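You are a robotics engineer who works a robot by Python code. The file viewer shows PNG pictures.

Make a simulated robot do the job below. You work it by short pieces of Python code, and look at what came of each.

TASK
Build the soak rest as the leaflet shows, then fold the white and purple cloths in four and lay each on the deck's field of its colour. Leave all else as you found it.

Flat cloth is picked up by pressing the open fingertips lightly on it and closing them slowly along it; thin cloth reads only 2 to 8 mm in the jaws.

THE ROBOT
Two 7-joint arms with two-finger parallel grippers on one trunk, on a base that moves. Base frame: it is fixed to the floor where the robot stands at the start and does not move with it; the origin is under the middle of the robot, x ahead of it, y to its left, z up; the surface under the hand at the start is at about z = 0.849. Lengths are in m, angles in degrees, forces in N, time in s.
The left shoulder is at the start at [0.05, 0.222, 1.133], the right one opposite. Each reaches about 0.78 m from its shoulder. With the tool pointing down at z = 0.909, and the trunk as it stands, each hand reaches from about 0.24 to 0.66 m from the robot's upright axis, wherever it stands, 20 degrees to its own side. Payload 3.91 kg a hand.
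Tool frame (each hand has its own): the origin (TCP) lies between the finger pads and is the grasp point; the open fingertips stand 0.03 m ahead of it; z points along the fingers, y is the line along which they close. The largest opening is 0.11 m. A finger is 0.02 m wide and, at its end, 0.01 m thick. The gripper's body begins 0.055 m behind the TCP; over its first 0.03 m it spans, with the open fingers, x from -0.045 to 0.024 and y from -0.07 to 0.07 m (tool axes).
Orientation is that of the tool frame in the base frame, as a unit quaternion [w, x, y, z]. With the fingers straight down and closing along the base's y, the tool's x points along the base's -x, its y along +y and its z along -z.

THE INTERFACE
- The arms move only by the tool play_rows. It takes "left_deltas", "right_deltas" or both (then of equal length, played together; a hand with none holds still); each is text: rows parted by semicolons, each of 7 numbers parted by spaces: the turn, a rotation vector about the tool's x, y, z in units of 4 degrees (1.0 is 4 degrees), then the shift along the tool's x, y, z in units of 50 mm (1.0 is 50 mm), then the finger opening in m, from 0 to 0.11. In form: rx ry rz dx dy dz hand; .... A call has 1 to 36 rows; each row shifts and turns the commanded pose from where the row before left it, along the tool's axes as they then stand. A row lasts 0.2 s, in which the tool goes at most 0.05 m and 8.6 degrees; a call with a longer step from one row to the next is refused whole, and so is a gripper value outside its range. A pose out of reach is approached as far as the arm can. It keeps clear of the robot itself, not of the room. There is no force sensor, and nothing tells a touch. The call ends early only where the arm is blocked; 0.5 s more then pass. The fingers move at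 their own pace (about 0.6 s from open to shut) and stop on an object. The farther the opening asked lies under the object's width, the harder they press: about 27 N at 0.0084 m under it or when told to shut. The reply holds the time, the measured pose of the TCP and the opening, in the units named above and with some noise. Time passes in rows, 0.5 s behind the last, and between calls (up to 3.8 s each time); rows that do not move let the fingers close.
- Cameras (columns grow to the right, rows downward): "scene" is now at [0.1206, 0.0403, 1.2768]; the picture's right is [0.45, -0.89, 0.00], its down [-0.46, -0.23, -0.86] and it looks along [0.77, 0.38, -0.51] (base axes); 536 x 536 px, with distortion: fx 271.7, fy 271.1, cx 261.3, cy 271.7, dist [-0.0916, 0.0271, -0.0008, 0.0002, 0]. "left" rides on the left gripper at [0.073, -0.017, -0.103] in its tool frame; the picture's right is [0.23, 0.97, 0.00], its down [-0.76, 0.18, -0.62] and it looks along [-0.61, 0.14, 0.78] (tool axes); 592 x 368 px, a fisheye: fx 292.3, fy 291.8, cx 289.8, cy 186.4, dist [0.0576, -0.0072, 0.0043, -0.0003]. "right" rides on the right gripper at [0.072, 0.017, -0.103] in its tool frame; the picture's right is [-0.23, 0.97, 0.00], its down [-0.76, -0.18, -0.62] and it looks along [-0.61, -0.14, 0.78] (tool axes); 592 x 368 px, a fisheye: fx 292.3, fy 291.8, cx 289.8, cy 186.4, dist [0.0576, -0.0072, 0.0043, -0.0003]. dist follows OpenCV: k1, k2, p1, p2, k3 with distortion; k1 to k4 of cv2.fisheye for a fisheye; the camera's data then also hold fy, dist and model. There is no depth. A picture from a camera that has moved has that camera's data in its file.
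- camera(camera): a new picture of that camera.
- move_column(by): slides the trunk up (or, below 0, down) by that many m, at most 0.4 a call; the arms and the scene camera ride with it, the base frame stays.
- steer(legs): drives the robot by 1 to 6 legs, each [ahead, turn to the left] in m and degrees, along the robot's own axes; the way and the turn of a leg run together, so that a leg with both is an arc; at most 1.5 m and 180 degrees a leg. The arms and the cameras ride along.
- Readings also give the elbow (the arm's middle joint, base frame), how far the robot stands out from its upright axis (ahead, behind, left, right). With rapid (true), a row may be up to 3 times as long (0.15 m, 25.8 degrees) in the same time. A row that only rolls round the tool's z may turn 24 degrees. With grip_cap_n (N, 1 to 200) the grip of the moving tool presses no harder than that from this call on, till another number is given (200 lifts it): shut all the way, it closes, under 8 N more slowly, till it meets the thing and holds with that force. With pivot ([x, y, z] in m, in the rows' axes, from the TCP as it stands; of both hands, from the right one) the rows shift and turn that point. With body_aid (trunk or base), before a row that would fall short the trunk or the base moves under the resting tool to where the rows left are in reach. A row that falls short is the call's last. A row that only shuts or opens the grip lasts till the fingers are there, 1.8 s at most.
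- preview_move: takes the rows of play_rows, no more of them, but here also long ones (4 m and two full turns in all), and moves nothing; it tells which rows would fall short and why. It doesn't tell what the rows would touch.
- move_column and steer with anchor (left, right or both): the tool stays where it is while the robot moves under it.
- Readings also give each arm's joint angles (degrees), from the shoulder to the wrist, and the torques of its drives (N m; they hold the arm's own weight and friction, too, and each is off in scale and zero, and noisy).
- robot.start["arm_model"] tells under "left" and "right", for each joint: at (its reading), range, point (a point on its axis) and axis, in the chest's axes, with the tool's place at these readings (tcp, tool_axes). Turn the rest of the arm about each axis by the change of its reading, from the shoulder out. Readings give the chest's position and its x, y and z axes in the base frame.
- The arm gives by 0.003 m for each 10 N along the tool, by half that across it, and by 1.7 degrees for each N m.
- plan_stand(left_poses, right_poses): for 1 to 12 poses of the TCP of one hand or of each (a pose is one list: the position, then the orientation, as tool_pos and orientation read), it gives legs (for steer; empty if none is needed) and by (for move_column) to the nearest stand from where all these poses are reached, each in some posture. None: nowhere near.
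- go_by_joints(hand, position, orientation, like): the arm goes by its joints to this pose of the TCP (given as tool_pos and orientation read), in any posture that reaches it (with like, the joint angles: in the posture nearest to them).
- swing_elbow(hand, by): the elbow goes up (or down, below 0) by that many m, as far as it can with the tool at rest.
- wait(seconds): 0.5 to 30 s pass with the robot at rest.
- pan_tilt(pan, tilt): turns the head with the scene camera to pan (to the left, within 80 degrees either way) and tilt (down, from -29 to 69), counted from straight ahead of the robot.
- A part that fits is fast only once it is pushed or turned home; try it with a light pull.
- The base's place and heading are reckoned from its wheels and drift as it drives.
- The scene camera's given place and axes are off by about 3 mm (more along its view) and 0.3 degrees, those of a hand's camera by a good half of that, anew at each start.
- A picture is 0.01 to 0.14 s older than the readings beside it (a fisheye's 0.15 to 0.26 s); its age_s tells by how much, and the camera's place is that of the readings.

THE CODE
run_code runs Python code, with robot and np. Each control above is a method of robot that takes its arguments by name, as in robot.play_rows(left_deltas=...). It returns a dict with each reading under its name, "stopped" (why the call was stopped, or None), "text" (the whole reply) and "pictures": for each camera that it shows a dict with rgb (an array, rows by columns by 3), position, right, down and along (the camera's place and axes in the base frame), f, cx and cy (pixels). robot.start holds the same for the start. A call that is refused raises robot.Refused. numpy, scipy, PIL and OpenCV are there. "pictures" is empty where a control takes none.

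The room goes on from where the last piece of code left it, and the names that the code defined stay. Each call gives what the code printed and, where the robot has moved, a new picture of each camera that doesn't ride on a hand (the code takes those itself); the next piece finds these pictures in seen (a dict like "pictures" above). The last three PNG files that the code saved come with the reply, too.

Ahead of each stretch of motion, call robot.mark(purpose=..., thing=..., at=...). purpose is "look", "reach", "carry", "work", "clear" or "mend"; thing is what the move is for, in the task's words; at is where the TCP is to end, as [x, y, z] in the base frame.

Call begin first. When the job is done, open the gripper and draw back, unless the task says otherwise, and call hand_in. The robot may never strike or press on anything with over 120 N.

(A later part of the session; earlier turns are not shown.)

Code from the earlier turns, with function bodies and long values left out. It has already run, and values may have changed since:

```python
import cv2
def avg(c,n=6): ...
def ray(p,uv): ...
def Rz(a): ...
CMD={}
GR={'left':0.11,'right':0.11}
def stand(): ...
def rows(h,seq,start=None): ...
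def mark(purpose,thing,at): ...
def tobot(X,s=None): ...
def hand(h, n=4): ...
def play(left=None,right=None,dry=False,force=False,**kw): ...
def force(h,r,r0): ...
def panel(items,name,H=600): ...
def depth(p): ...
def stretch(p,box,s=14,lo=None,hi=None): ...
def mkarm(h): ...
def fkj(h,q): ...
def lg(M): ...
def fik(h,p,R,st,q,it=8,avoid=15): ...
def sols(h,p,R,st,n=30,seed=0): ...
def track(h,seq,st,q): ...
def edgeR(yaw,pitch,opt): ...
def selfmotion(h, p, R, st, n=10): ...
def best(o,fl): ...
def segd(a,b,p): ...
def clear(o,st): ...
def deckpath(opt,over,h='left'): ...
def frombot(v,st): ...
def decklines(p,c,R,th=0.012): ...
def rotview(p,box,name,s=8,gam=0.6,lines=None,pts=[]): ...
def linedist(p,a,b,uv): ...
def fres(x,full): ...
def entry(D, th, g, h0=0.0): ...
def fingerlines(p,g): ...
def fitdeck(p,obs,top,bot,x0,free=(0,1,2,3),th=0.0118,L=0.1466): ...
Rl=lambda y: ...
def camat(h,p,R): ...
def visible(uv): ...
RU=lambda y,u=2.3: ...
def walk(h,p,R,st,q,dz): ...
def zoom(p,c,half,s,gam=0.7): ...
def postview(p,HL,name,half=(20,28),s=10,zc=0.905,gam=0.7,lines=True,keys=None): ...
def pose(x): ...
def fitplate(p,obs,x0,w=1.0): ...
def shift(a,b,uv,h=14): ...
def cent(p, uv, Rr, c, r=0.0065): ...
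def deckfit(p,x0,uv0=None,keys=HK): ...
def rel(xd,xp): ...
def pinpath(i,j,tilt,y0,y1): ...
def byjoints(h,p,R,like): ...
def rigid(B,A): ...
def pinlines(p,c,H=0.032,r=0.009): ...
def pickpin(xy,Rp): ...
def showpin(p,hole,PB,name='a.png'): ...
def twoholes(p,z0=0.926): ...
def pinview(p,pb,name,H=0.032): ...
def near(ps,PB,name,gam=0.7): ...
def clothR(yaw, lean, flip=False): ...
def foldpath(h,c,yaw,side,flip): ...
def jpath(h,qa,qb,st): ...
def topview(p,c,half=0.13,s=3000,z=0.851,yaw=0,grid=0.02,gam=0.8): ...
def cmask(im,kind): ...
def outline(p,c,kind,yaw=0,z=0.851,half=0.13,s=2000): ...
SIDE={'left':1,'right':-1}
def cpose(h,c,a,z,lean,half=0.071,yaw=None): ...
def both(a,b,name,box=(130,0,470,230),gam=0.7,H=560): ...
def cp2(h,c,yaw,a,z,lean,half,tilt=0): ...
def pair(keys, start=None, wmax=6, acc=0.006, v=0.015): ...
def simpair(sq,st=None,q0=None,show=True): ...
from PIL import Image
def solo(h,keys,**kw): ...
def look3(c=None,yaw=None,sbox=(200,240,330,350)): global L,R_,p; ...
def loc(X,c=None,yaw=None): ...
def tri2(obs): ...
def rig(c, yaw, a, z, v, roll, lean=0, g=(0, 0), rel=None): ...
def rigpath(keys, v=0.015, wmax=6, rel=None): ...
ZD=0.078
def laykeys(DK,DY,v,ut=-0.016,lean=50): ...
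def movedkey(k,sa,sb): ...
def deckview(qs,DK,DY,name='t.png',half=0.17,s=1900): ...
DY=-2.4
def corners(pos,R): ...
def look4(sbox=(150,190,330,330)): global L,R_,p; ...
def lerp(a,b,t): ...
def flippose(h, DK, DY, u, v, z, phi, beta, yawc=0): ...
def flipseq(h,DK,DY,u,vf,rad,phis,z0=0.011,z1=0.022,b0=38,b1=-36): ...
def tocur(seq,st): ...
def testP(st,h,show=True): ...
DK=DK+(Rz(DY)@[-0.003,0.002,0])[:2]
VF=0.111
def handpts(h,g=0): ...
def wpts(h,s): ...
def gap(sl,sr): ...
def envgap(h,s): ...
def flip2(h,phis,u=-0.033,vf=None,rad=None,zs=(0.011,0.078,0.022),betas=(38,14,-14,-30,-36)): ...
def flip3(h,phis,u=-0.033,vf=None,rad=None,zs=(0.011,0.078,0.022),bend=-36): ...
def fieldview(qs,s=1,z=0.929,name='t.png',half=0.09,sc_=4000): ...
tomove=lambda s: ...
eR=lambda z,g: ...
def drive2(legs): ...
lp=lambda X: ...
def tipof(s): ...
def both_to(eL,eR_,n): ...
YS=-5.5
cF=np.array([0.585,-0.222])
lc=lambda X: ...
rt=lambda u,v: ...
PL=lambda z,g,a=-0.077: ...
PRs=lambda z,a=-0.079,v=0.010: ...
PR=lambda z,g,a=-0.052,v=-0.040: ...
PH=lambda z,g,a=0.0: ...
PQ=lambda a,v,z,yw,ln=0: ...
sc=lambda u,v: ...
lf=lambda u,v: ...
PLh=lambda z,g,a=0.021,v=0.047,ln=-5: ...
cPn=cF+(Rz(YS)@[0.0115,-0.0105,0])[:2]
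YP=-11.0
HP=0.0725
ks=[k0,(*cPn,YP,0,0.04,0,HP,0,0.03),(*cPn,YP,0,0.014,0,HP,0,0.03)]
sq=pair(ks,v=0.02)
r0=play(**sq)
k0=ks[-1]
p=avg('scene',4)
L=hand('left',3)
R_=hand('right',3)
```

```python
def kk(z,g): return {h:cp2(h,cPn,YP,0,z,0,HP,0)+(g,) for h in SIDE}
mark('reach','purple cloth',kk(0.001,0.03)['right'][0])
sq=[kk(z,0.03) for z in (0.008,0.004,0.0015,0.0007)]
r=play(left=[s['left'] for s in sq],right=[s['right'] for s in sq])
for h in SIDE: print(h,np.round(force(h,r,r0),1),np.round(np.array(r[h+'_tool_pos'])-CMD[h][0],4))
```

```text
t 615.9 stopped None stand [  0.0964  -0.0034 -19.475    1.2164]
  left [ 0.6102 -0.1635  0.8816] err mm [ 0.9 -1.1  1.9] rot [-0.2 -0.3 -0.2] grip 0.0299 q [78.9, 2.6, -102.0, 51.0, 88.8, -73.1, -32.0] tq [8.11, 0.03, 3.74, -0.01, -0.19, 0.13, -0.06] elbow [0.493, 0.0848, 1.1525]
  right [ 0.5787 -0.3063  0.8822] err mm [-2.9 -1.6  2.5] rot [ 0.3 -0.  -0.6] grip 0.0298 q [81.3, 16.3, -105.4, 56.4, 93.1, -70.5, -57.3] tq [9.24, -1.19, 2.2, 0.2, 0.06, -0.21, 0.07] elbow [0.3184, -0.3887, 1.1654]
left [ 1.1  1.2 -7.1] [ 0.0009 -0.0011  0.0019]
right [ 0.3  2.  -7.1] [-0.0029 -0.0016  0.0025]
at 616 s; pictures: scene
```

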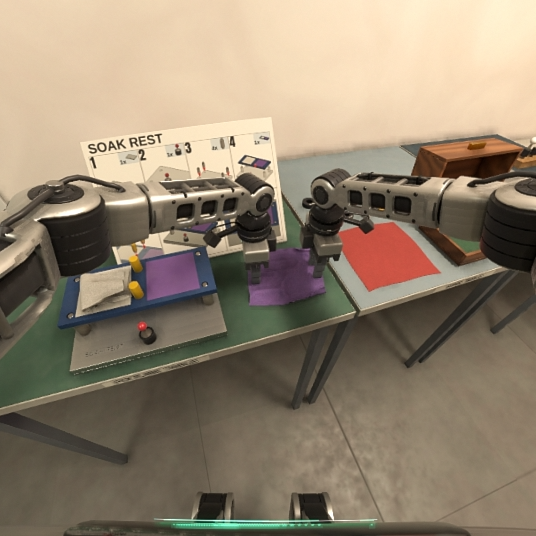

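```python
mark('work','purple cloth',kk(0.001,0.03)['right'][0])
sq=[kk(z,g) for z,g in ((0.0007,0.025),(0.0007,0.02),(0.001,0.015),(0.001,0.010),(0.0012,0.005),(0.0015,0),(0.0015,0))]
r=play(left=[s['left'] for s in sq],right=[s['right'] for s in sq])
look4(sbox=(220,200,360,340))
```

```text
t 618.7 stopped None stand [  0.0966  -0.0035 -19.475    1.2161]
  left [ 0.61   -0.164   0.8816] err mm [ 0.7 -1.6  1.1] rot [ 0.2 -0.3 -0.2] grip 0.0024 q [78.9, 2.2, -102.0, 50.5, 88.8, -73.6, -32.0] tq [9.84, -0.61, 4.77, 0.38, -0.01, 0.11, -0.01] elbow [0.4911, 0.0852, 1.1544]
  right [ 0.5789 -0.3058  0.8822] err mm [-2.7 -1.1  1.7] rot [ 0.2 -0.  -0.6] grip 0.0022 q [81.3, 16.3, -105.3, 56.6, 92.8, -70.5, -56.9] tq [10.4, -0.14, 2.64, -0.53, 0.05, 0.2, 0.03] elbow [0.3184, -0.3887, 1.1654]
at 619 s; pictures: scene, h.png, s.png
```

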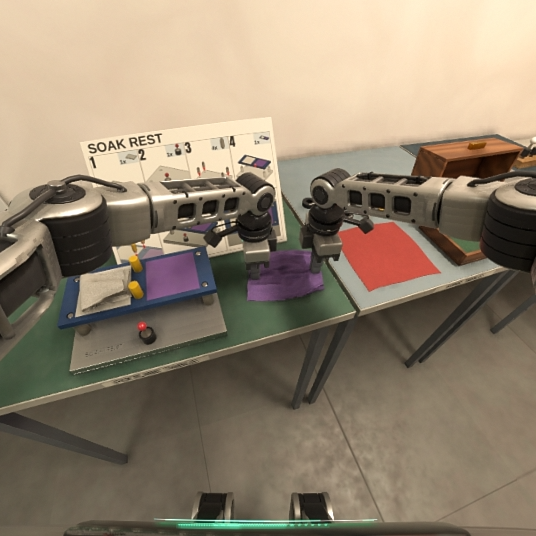

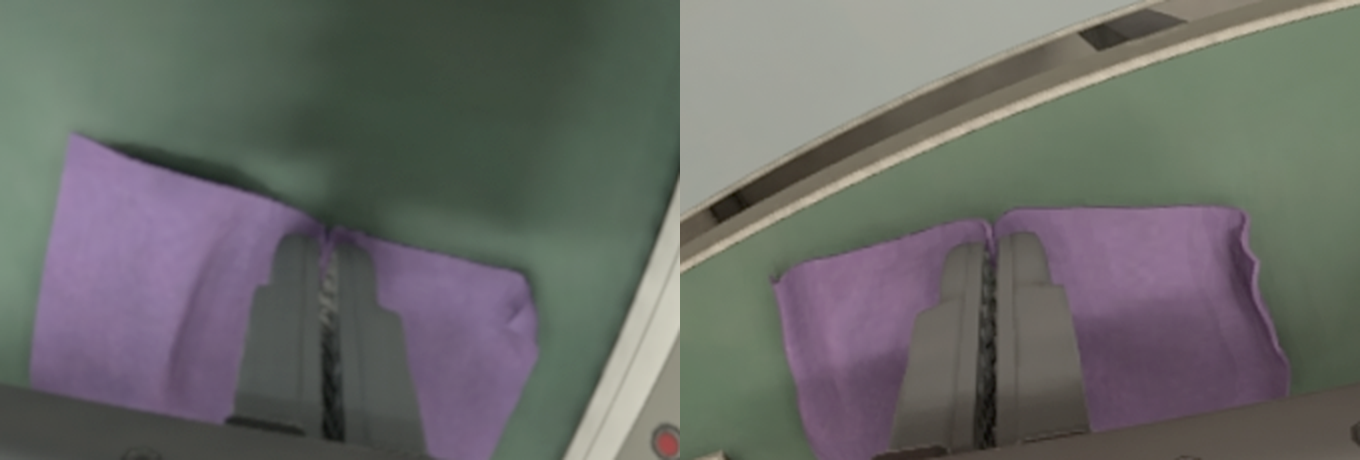

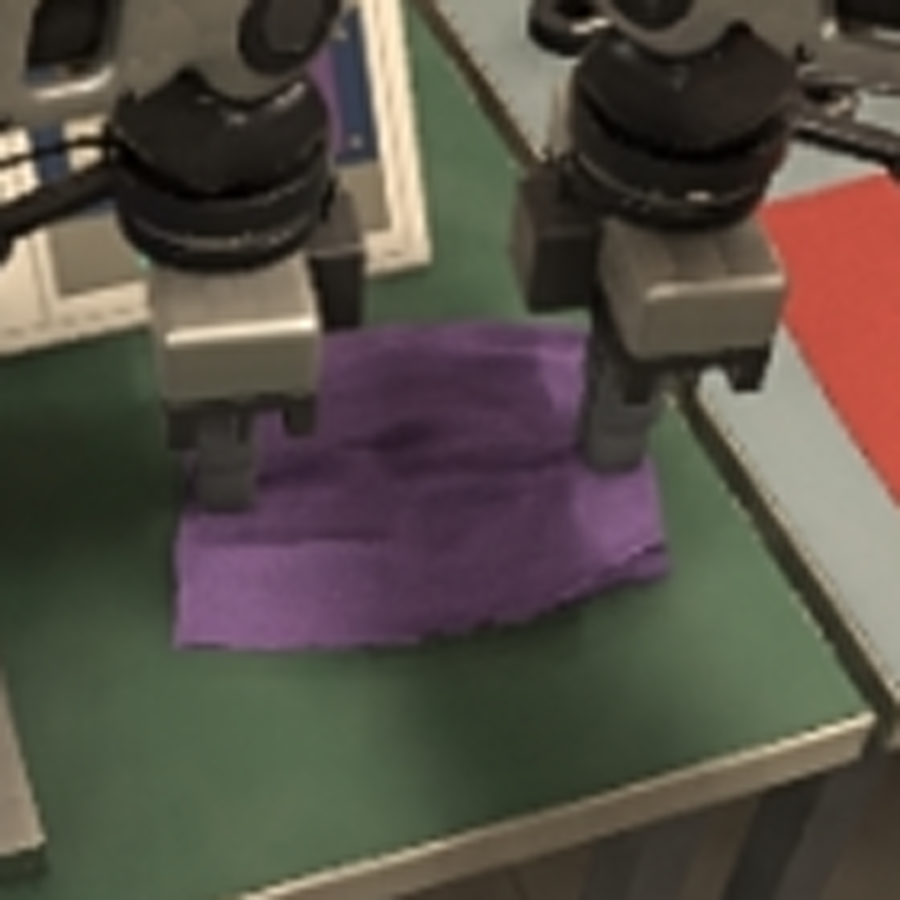

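```python
sA=stand();print(sA,tobot(np.array([*cPn,0]),sA))
cl=frombot([0.455,-0.04,0],sA)[:2]
kL=(*cl,sA[2],0,0.21,18,HP,0,0)
keysL=[(*cPn,YP,0,0.0015,0,HP,0,0),(*cPn,YP,0,0.04,0,HP,0,0),(*cPn,YP,-0.012,0.11,4,HP,0,0),kL]
sqL=pair(keysL,v=0.02)
qn=simpair(sqL,sA)
def laykeys(k,DK,DY):
    c=DK+(Rz(DY)@[0,-VF,0])[:2];co=DK+(Rz(DY)@[0,-VF-0.006,0])[:2]
    return [k,(*co,DY,0,ZD+0.12,24,HP,0,0),(*co,DY,0.066,ZD+0.098,30,HP,0,0),(*co,DY,0.076,ZD+0.068,32,HP,0,0),(*co,DY,0.03,ZD+0.04,44,HP,0,0),(*c,DY,-0.034,ZD+0.011,52,HP,0,0)]
def testQ(st):
    st=(*st,sA[3]);k=movedkey(kL,sA,st);sq=pair(laykeys(k,DK,DY),v=0.02)
    fl=flip3('right',np.arange(6,157,6),u=-0.034,rad=HP)+[flippose('right',DK,DY,-0.030,-0.032,0.019,178,-35,yawc=5)+(0,)]
    print(st);q=simpair(sq,st,qn);simpair({'right':fl},st,q)
    A={x:sq[x][2::3]+[sq[x][-1]] for x in SIDE};A['right']=A['right']+fl[1::2]+[fl[-1]]
    e=A['left'][-1];away=(e[0]-0.07*e[1][:,2]+[0,0.12,0.03],e[1],0);A['left']=A['left']+[e]*7+[away]*(len(A['right'])-len(A['left'])-7)
    t=robot.preview_move(**{x+'_deltas':rows(x,tocur(A[x],st)) for x in SIDE})['text'];print('  ',t[:300])
for st in [(0.026,0.02,0),(0.02,0.005,5),(0.02,0.005,-3),(0.025,-0.03,0),(0.02,-0.015,10)]: testQ(st)
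```

```text
(0.0966, -0.0035, np.float64(-19.47499452955349), 1.2161) [ 0.547  -0.0506  0.    ]
   left 15 err 0.0 marg 26 min [  79    3 -102   52   85  -84  -32] max [104  22 -96 105  91 -74  -7] wrist r 0.39
   right 15 err 0.0 marg 31 min [  82   16 -105   56   86  -80  -58] max [ 108   36 -101  113   94  -71  -14] wrist r 0.4
   forearm gap 0.145
(0.026, 0.02, 0, 1.2161)
   left 20 err 0.0 marg 27 min [  89    4 -116   56   27  -83  -33] max [104  21 -96 102  85 -59  18] wrist r 0.37
   right 20 err 0.0 marg 31 min [  88   24 -116   73   21  -80  -32] max [ 108   36 -101  111   86  -57   16] wrist r 0.39
   forearm gap 0.145
   right 27 err 0.0 marg 8 min [  87   -7 -139   96  -41  -98 -135] max [ 107   31 -118  112   38  -56   16] wrist r 0.34
   every row is in reach
(0.02, 0.005, 5, 1.2161)
   left 21 err 0.0 marg 19 min [  89   -4 -116   46   28  -83  -41] max [104  21 -96 102  85 -56  15] wrist r 0.38
   right 21 err 0.0 marg 30 min [  88   30 -117   77   21  -80  -28] max [ 108   37 -101  113   86  -59   18] wrist r 0.39
   forearm gap 0.145
   right 27 err 0.0 marg 7 min [  87   -2 -140   97  -40 -102 -136] max [ 106   34 -119  114   39  -59   18] wrist r 0.34
   every row is in reach
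(0.02, 0.005, -3, 1.2161)
   left 21 err 0.0 marg 32 min [  88   11 -115   62   25  -83  -32] max [104  22 -96 104  85 -59  17] wrist r 0.38
   right 21 err 0.0 marg 31 min [  88   16 -116   65   24  -80  -34] max [ 108   35 -101  110   86  -56   16] wrist r 0.39
   forearm gap 0.145
   right 27 err 0.0 marg 7 min [  88  -13 -140   89  -38  -96 -138] max [ 108   23 -119  107   42  -53   16] wrist r 0.34
   every row is in reach
(0.025, -0.03, 0, 1.2161)
   left 21 err 0.0 marg 32 min [  86   13 -114   64   23  -83  -35] max [104  26 -96 106  85 -58  14] wrist r 0.38
   right 21 err 0.0 marg 29 min [  90   16 -118   69   25  -80  -29] max [ 108   35 -101  110   86  -59   20] wrist r 0.38
   forearm gap 0.145
   right 27 err 0.0 marg 6 min [  89  -15 -141   87  -33 -100 -139] max [ 108   20 -120  107   45  -56   20] wrist r 0.33
   every row is in reach
(0.02, -0.015, 10, 1.2161)
   left 22 err 0.0 marg 13 min [  88  -10 -116   38   28  -83  -48] max [104  20 -96 102  85 -53  12] wrist r 0.38
   right 22 err 0.0 marg 28 min [  88   35 -118   82   21  -80  -24] max [ 108   41 -101  116   86  -61   21] wrist r 0.38
   forearm gap 0.145
   right 27 err 0.0 marg 7 min [  86    1 -140   98  -38 -106 -136] max [ 105   37 -120  116   39  -63   21] wrist r 0.33
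   every row is in reach
at 619 s; pictures: scene
```

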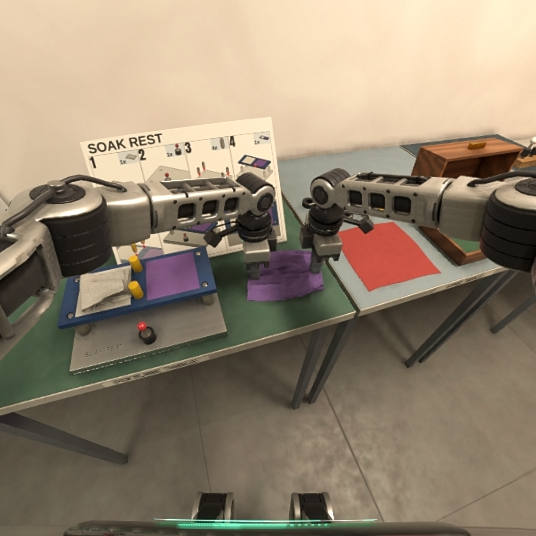

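```python
mark('work','purple cloth',sqL['right'][-1][0])
r=play(**sqL)
look4(sbox=(180,150,400,370))
```

```text
t 622.3 stopped None stand [  0.0986  -0.004  -19.475    1.2129]
  left [ 0.5262 -0.1225  1.0849] err mm [-1.5 -1.  -2.6] rot [ 0.3 -0.2 -0.1] grip 0.0024 q [105.7, 21.2, -97.2, 104.6, 85.6, -83.0, -6.3] tq [9.41, 0.4, 8.33, -1.1, -0.39, -0.02, -0.02] elbow [0.5084, 0.1831, 1.2912]
  right [ 0.4764 -0.2603  1.0851] err mm [-2.9 -2.1 -2.4] rot [ 0.5  0.2 -0.7] grip 0.0022 q [109.6, 37.2, -101.9, 113.1, 87.3, -79.4, -13.2] tq [9.88, -0.8, 4.13, -1.46, -0.25, -0.03, 0.07] elbow [0.2391, -0.4661, 1.2902]
at 624 s; pictures: scene, h.png, s.png
```

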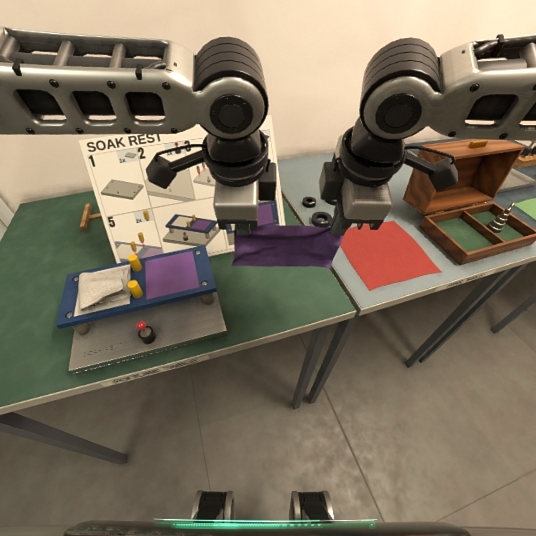

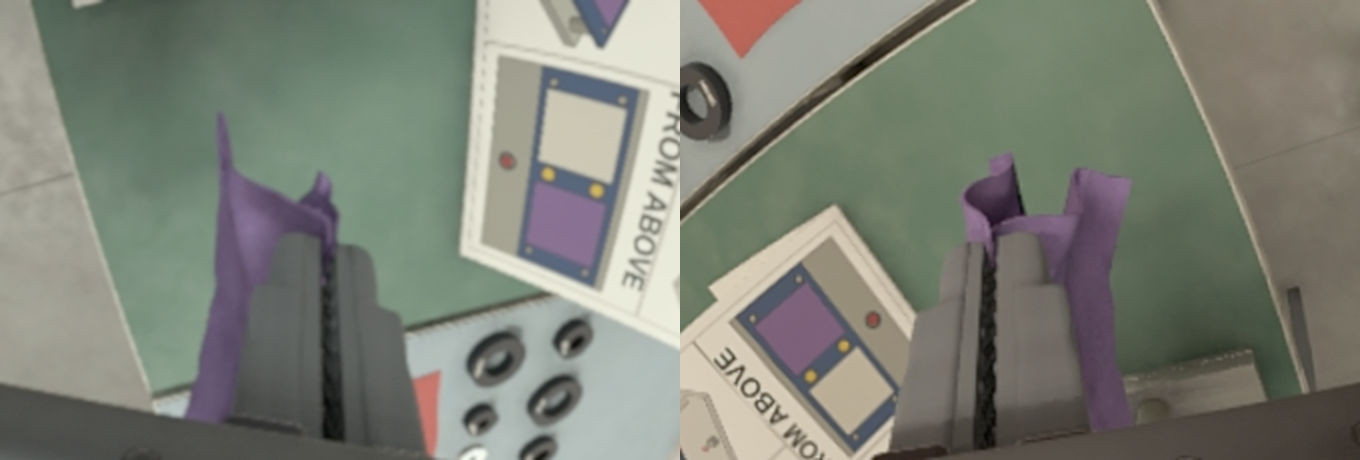

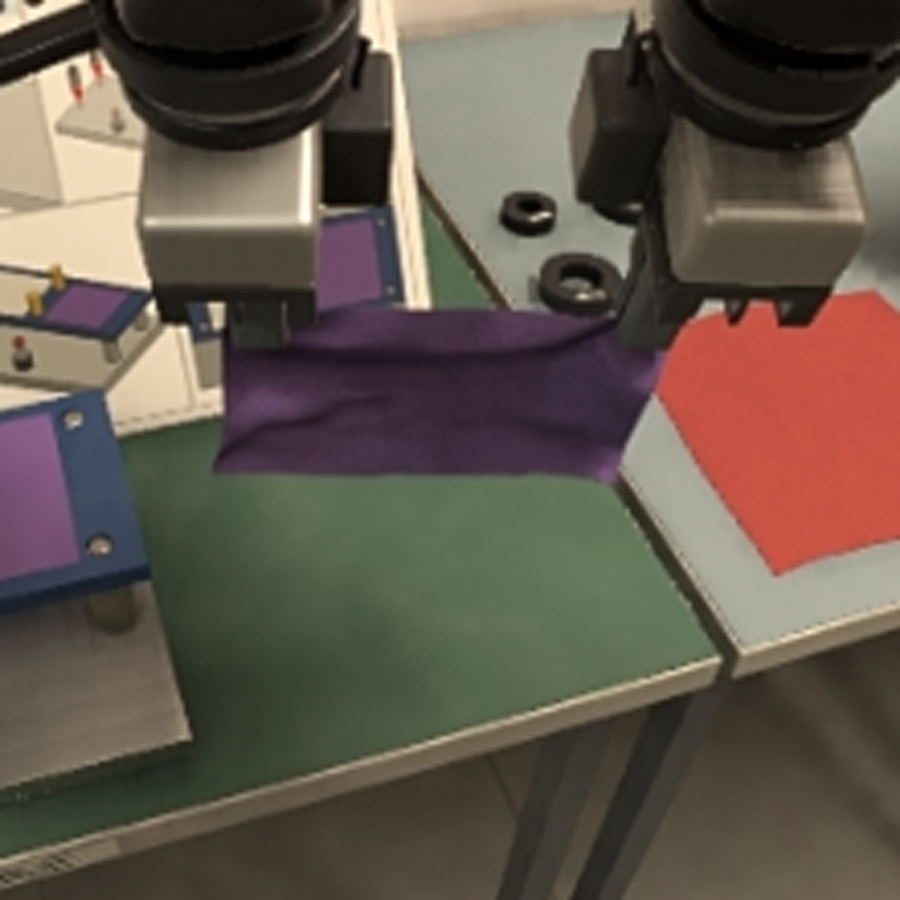

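```python
sA=stand()
mark('carry','purple cloth',movedkey(kL,sA,(0.021,0.01,-1.5))[:2]+(1.085,))
r=drive2([[-0.079,18]])
sB=stand();k1=movedkey(kL,sA,sB);print(sB,k1)
look4(sbox=(150,150,400,400))
deckview([p,L,R_],DK,DY)
```

```text
t 625.4 stopped None stand [ 0.0213  0.0107 -1.656   1.212 ]
  left [0.4644 0.0279 1.0856] err mm [0. 0. 0.] rot [0. 0. 0.] grip 0.0024 q [105.6, 21.0, -97.2, 104.6, 85.6, -83.1, -6.3] tq [9.29, 0.42, 8.22, -0.94, -0.56, 0.1, 0.0] elbow [0.3543, 0.3117, 1.2854]
  right [ 0.4592 -0.1159  1.0854] err mm [0. 0. 0.] rot [0. 0. 0.] grip 0.0022 q [109.6, 37.2, -101.9, 113.4, 86.9, -79.3, -12.8] tq [9.68, -1.35, 4.19, -1.91, -0.23, -0.08, 0.05] elbow [0.2949, -0.3837, 1.2928]
(0.0213, 0.0107, np.float64(-1.6560493162756562), 1.212) (np.float64(0.4728969156212155), np.float64(-0.04256856646042832), np.float64(-1.6560493162756558), 0, 0.21, 18, 0.0725, 0, 0)
at 626 s; pictures: scene, h.png, s.png, t.png
```

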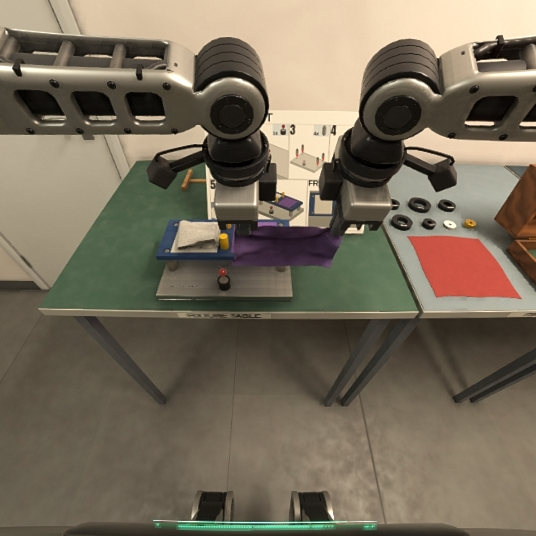

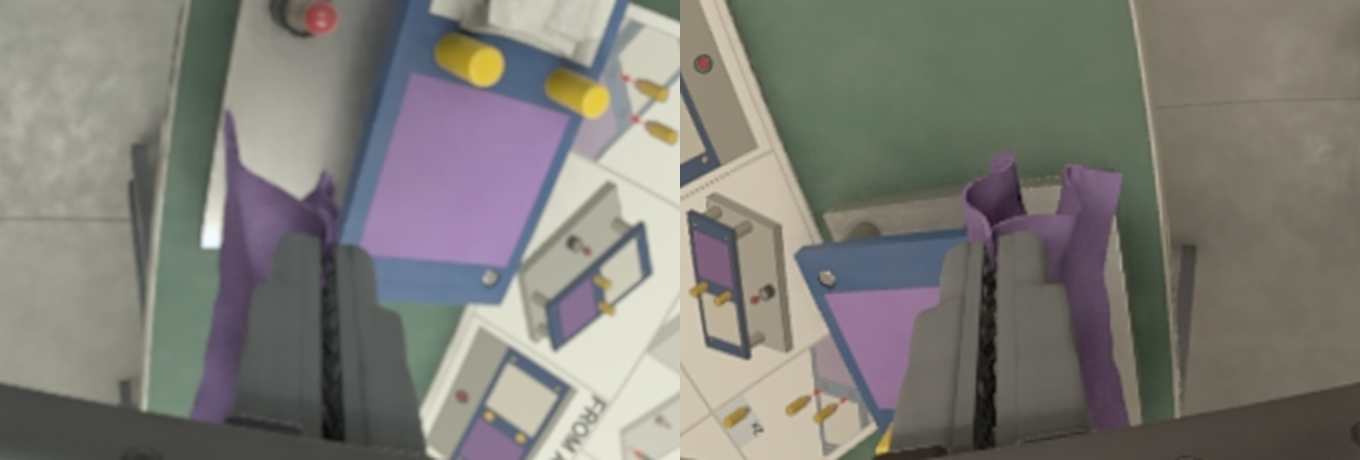

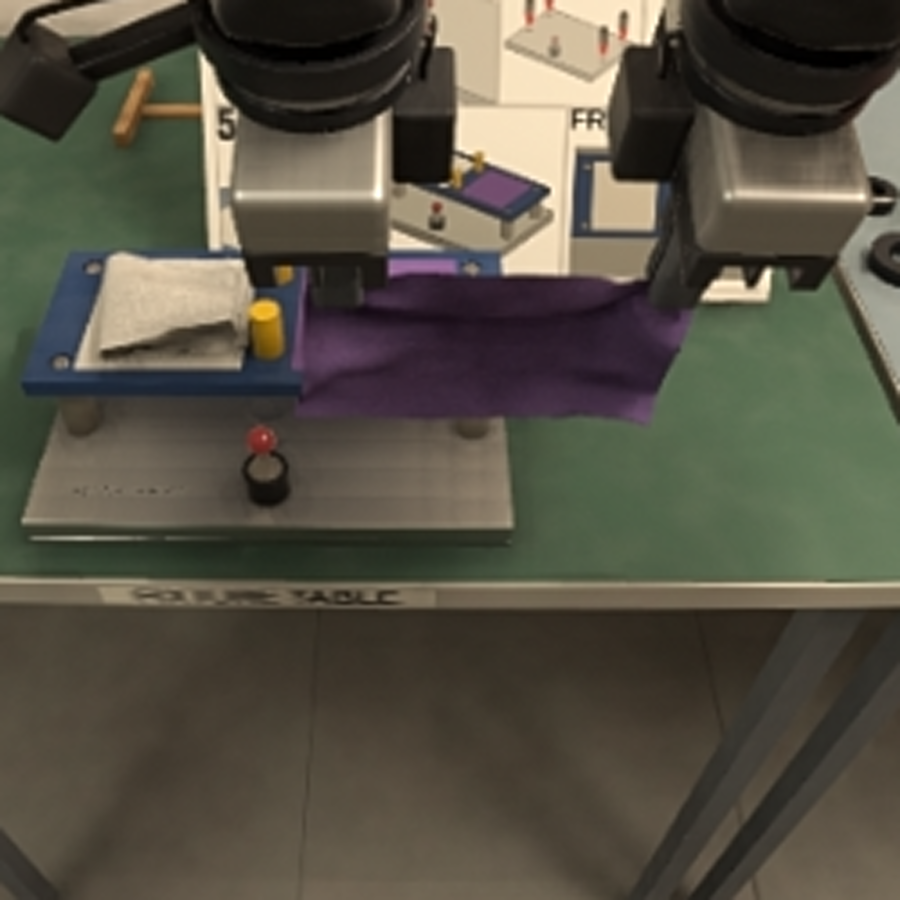

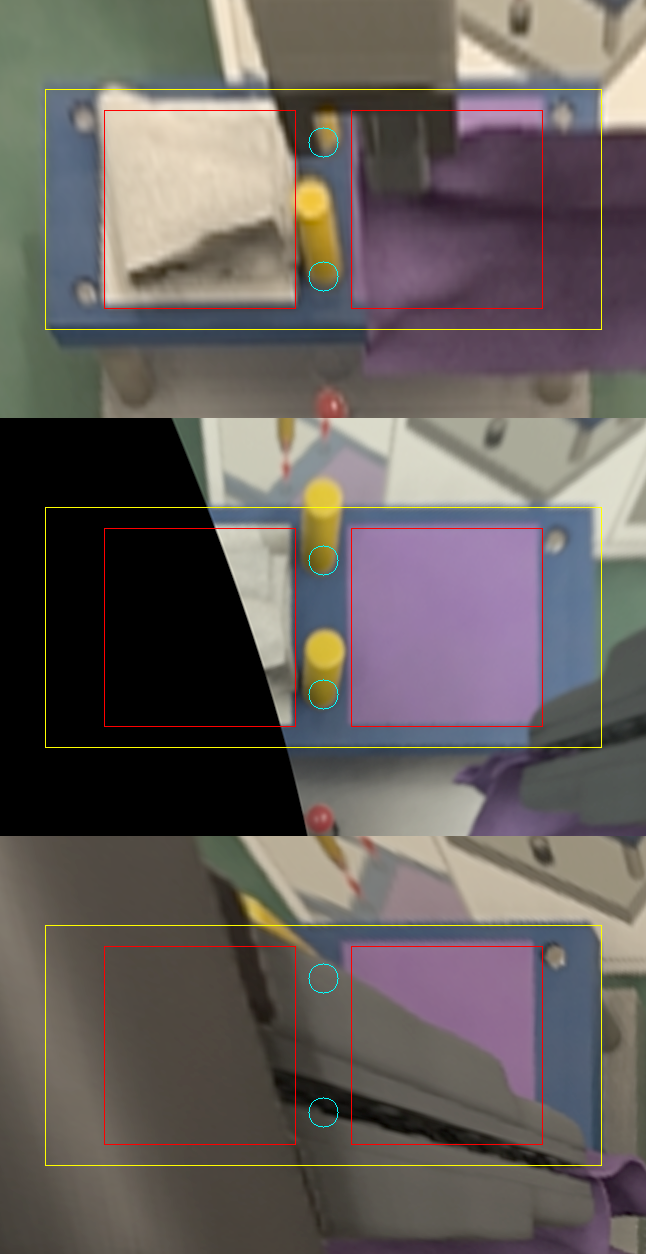

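```python
DK=DK+(Rz(DY)@[0.0015,0.002,0])[:2]
def rel(X,k): return np.round((X-[k[0],k[1],0.849+k[4]])@Rz(k[2]),4)
for obs in ([(L,244.5,55),(p,232.8,265.6)],[(R_,350,87),(p,331.1,267.8)]):
    X,e=tri2(obs);print(rel(X,k1),e)
# far layer: assume side edge at v=+-0.088
for q,uv,s in ((L,(293,86),1),(R_,(296.5,77.5),-1),(R_,(287,80),-1),(R_,(328,84),-1)):
    d=ray(q,uv)[0];o=np.array(q['position']);n=Rz(k1[2])@[0,1,0];t=((np.array([k1[0],k1[1],0])+n*s*0.088-o)@n)/(d@n);print(rel(o+t*d,k1))
panel([(L,(200,30,340,170),0.65),(R_,(240,30,380,170),0.65)],'h.png',H=700)
```

```text
[-0.0122  0.092  -0.0735] [array([1. , 2.4]), array([-0.9,  0.6])]
[-0.0245 -0.0745 -0.0608] [array([ 2.7, -3.6]), array([-1.2, -1.3])]
[ 0.0107  0.088  -0.0351]
[ 0.0061 -0.088  -0.0447]
[ 0.0116 -0.088  -0.0423]
[-0.0172 -0.088  -0.0274]
at 626 s; pictures: h.png
```

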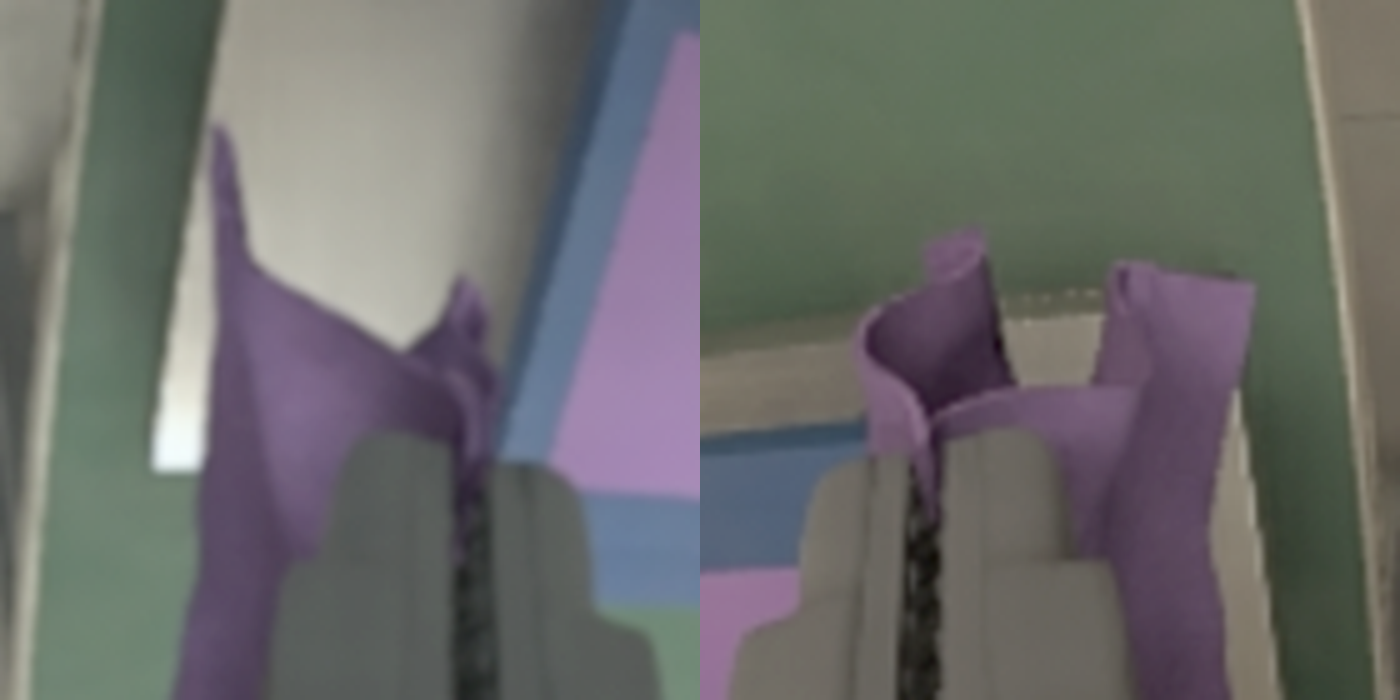

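```python
panel([(L,(300,0,592,330),0.8),(R_,(0,0,292,330),0.8)],'h.png',H=990)
Image.fromarray(cv2.resize(p['rgb'][100:260,190:400],None,fx=5,fy=5,interpolation=cv2.INTER_CUBIC)).save('s.png')
```

```text
at 626 s; pictures: h.png, s.png
```

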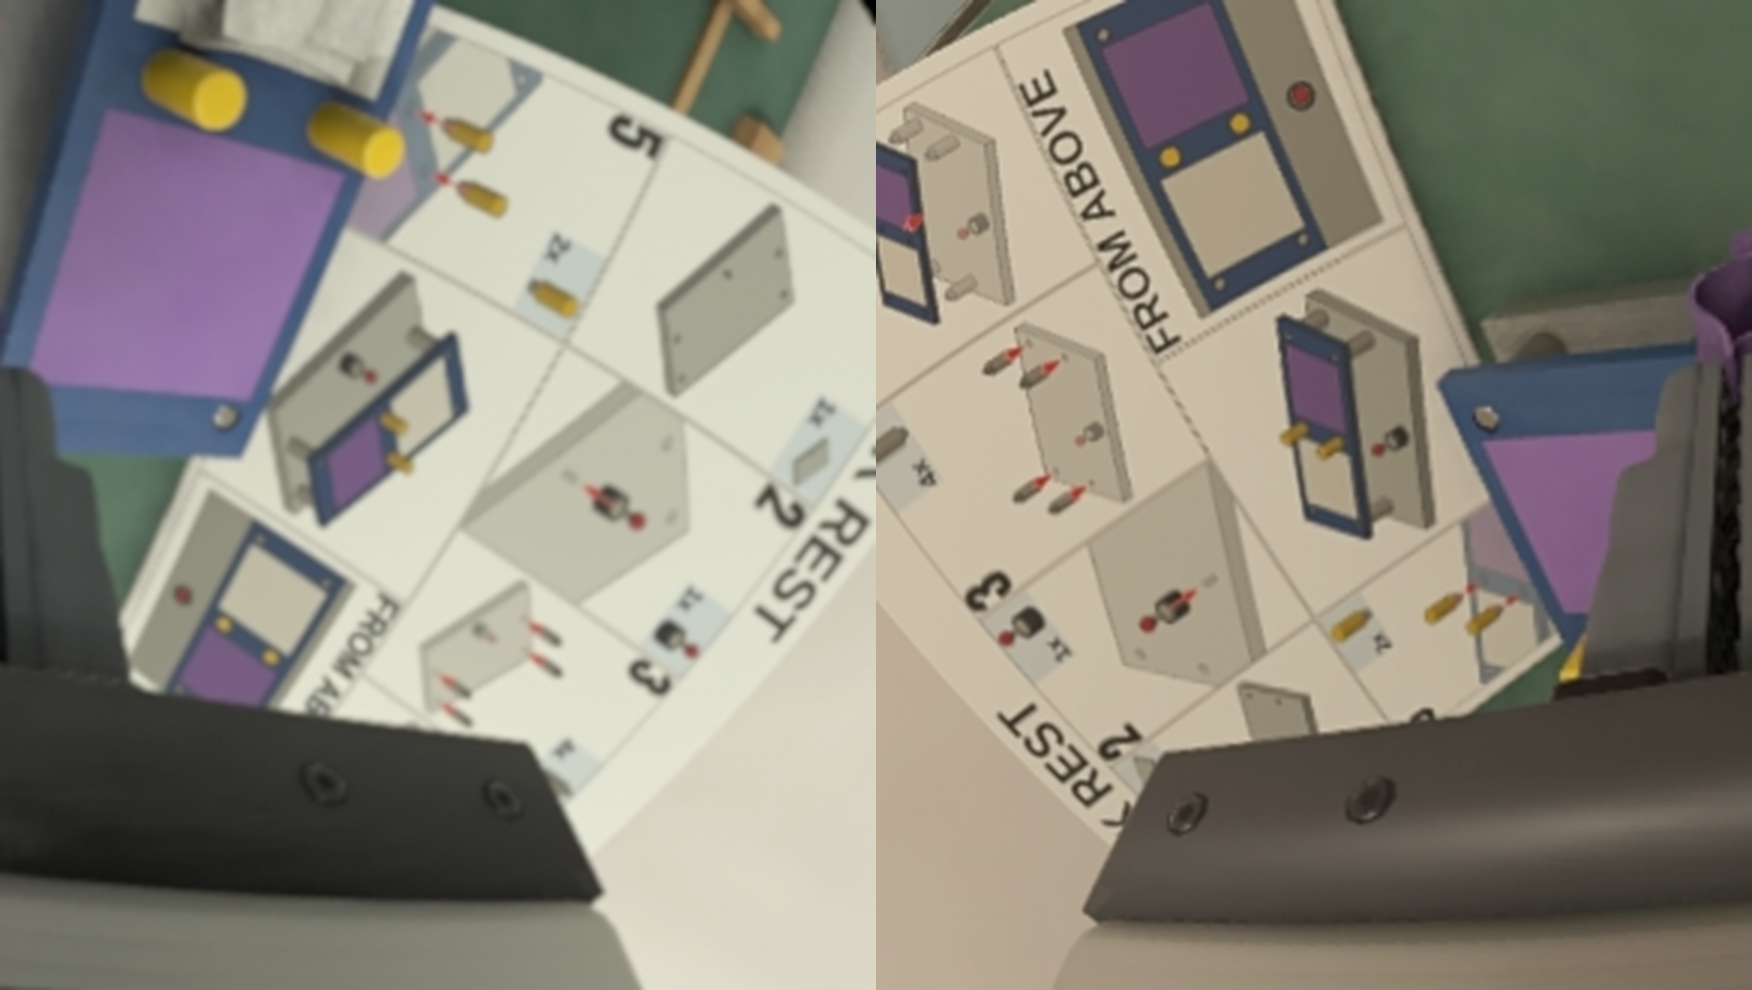

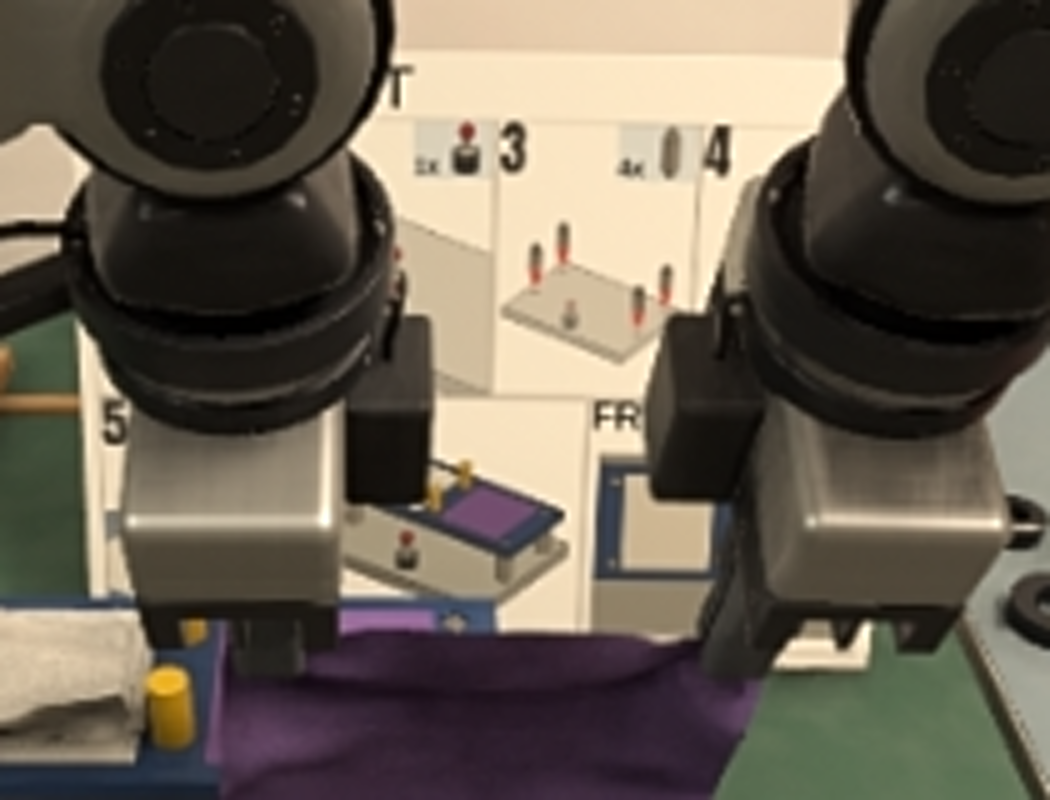

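```python
def Lp(x,y): return (L,300+x/3-0.33,y/3-0.33)
def Rp(x,y): return (R_,(x-876)/3-0.33,y/3-0.33)
P3=[]
for a,b in (((183,595),(1300,95)),((371,377),(1379,449)),((637,521),(1148,624)),((553,298),(1351,624)),((270,657),(1170,157))):
    X,e=tri2([Lp(*a),Rp(*b)]);Y=(X-[*DK,0.849])@Rz(DY);P3.append(Y);print(np.round(Y,3),e)
P3=np.array(P3);cf=np.linalg.lstsq(np.c_[np.ones(5),P3[:,1],P3[:,2]],P3[:,0],rcond=None)[0];print(cf)
c=DK+(Rz(DY)@[0,-VF,0])[:2];co=DK+(Rz(DY)@[0,-VF-0.006,0])[:2]
keysD=[k1,(*co,DY,0,ZD+0.12,24,HP,0,0),(*co,DY,0.074,ZD+0.098,30,HP,0,0),(*co,DY,0.086,ZD+0.062,32,HP,0,0),(*co,DY,0.035,ZD+0.035,44,HP,0,0),(*c,DY,-0.034,ZD+0.011,52,HP,0,0)]
sqD=pair(keysD,v=0.018)
for h in SIDE:
    m=[]
    for s in sqD[h]:
        X=(wpts(h,s)-[*DK,0.849])@Rz(DY);m.append((cf[0]+cf[1]*X[:,1]+cf[2]*X[:,2]-X[:,0]).min())
    print(h,'leaflet gap',round(min(m),3),{k:min(envgap(h,s)[k] for s in sqD[h]) for k in ('deck','pin','sty','plate')})
simpair(sqD);play(**sqD,dry=True)
```

```text
[ 0.115 -0.269  0.032] [array([0.3, 0.1]), array([ 0.4, -0.2])]
[ 0.133 -0.103  0.064] [array([-0.2, -0.1]), array([-0.2,  0.1])]
[ 0.203 -0.094  0.185] [array([-0.2, -0.1]), array([-0.2,  0.1])]
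[ 0.162 -0.029  0.114] [array([-0.1, -0.1]), array([-0.1,  0.1])]
[ 0.145 -0.269  0.087] [array([0.3, 0.2]), array([ 0.4, -0.2])]
[0.0978 0.0061 0.5688]
left leaflet gap 0.085 {'deck': 0.002, 'pin': 0.018, 'sty': 0.028, 'plate': 0.059}
right leaflet gap 0.084 {'deck': 0.027, 'pin': 0.142, 'sty': 0.133, 'plate': 0.064}
   left 24 err 0.0 marg 29 min [  89    6 -116   55   27  -83  -36] max [105  21 -97 103  86 -57  18] wrist r 0.38
   right 24 err 0.0 marg 30 min [  90   17 -117   64   24  -79  -36] max [ 109   36 -102  111   87  -55   17] wrist r 0.39
   forearm gap 0.145
24 rows; every row is in reach
at 626 s; pictures: scene
```

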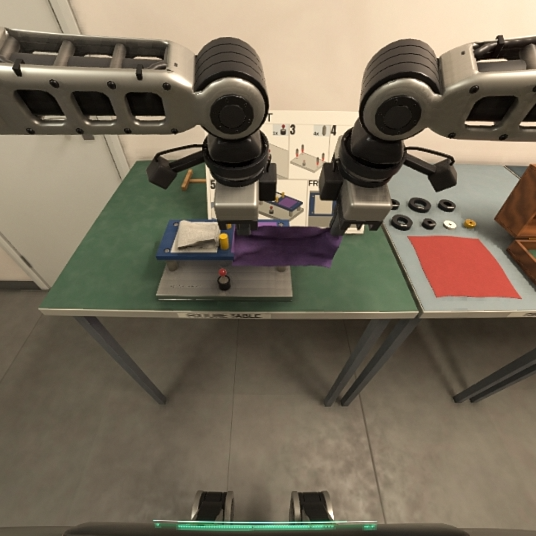

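```python
sq1=pair(keysD[:4],v=0.02)
mark('carry','purple cloth',cp2('right',c,DY,-0.034,ZD+0.011,52,HP,0)[0])
r=play(**sq1)
look4(sbox=(200,160,340,300))
```

```text
t 629.6 stopped None stand [ 0.0211  0.0105 -1.6331  1.2115]
  left [0.6781 0.0267 1.0138] err mm [-0.5 -3.5 -0.6] rot [ 0.6 -0.2 -0.2] grip 0.0024 q [91.3, 5.9, -101.6, 54.4, 71.0, -61.4, -34.5] tq [11.85, 0.26, 6.69, -0.65, -0.51, 0.2, -0.04] elbow [0.3737, 0.2364, 1.2123]
  right [ 0.67   -0.1196  1.012 ] err mm [-2.6 -4.9 -2.4] rot [ 0.4 -0.  -0.9] grip 0.0022 q [94.4, 18.0, -106.3, 64.7, 73.7, -57.8, -33.1] tq [12.65, -0.44, 3.8, -1.53, -0.24, 0.44, 0.01] elbow [0.3483, -0.2968, 1.2288]
at 630 s; pictures: scene, h.png, s.png
```

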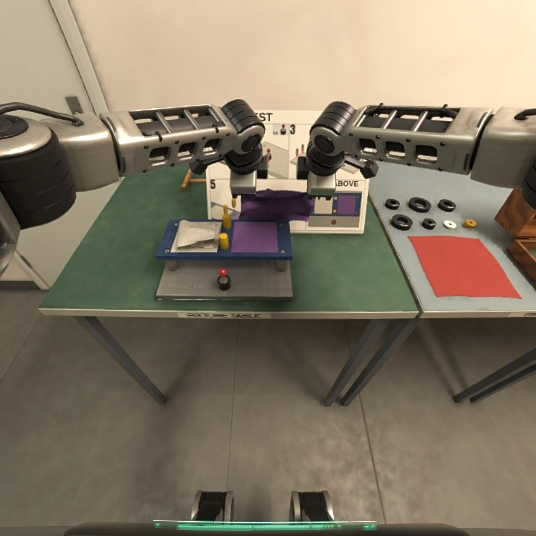

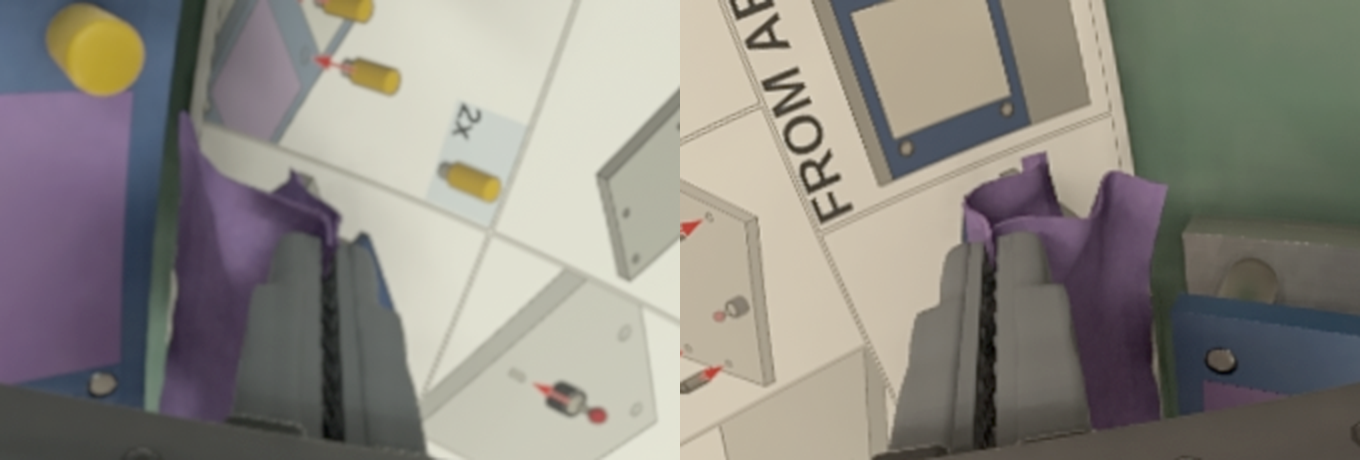

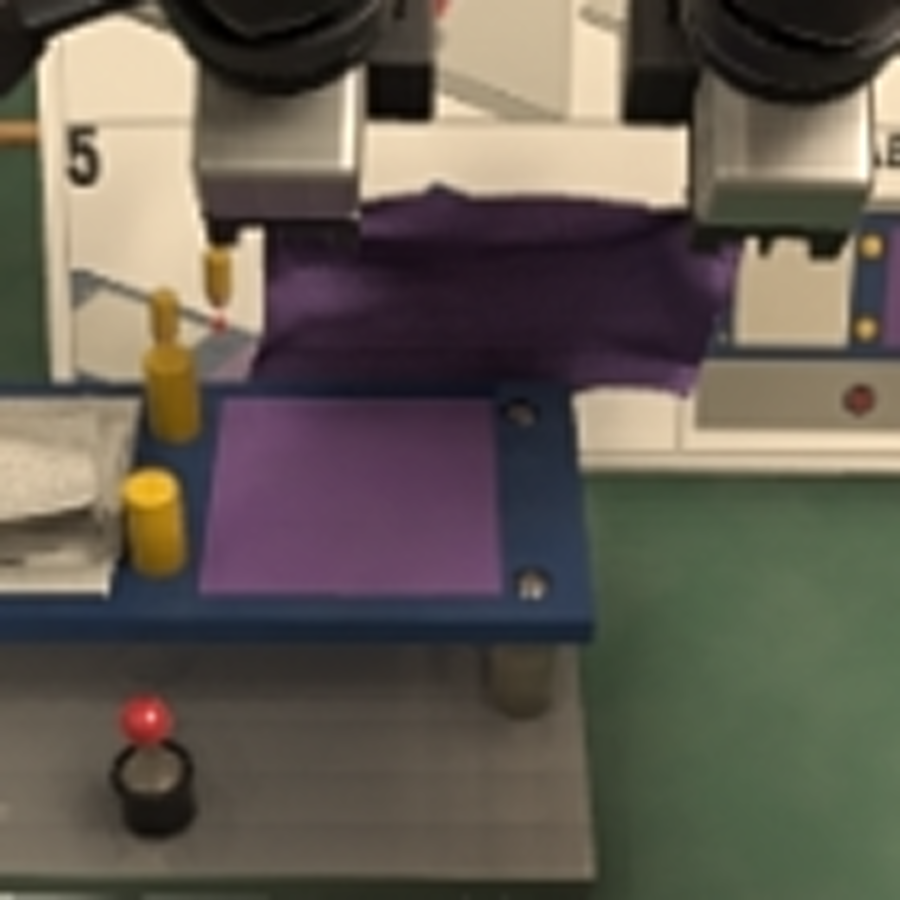

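```python
c=DK+(Rz(DY)@[0,-VF+0.002,0])[:2];cm=DK+(Rz(DY)@[0,-VF-0.002,0])[:2]
kE=(*c,DY,-0.034,ZD+0.011,52,HP,0,0)
sq2=pair([keysD[3],(*cm,DY,0.07,ZD+0.045,37,HP,0,0),(*cm,DY,0.03,ZD+0.03,45,HP,0,0),kE],v=0.013)
r=play(**sq2)
look4(sbox=(190,170,340,320));deckview([p,L,R_],DK,DY,half=0.22,s=1800)
```

```text
t 633.5 stopped None stand [ 0.0206  0.0098 -1.6389  1.2135]
  left [0.551  0.0395 0.9567] err mm [-0.4 -4.   0.2] rot [ 0.1 -0.  -0.4] grip 0.0024 q [88.1, 19.6, -114.9, 102.3, 26.0, -70.6, 16.3] tq [8.12, -0.14, 6.03, 0.84, -0.24, -0.17, -0.07] elbow [0.3661, 0.3065, 1.1948]
  right [ 0.544  -0.1042  0.9541] err mm [-1.3 -2.8 -2.4] rot [ 0.3 -0.1 -0.5] grip 0.0022 q [87.9, 29.2, -115.6, 108.0, 22.7, -69.6, 16.4] tq [10.74, 0.14, 4.05, 0.11, -0.49, -0.23, 0.04] elbow [0.3287, -0.3509, 1.1945]
at 634 s; pictures: scene, h.png, s.png, t.png
```

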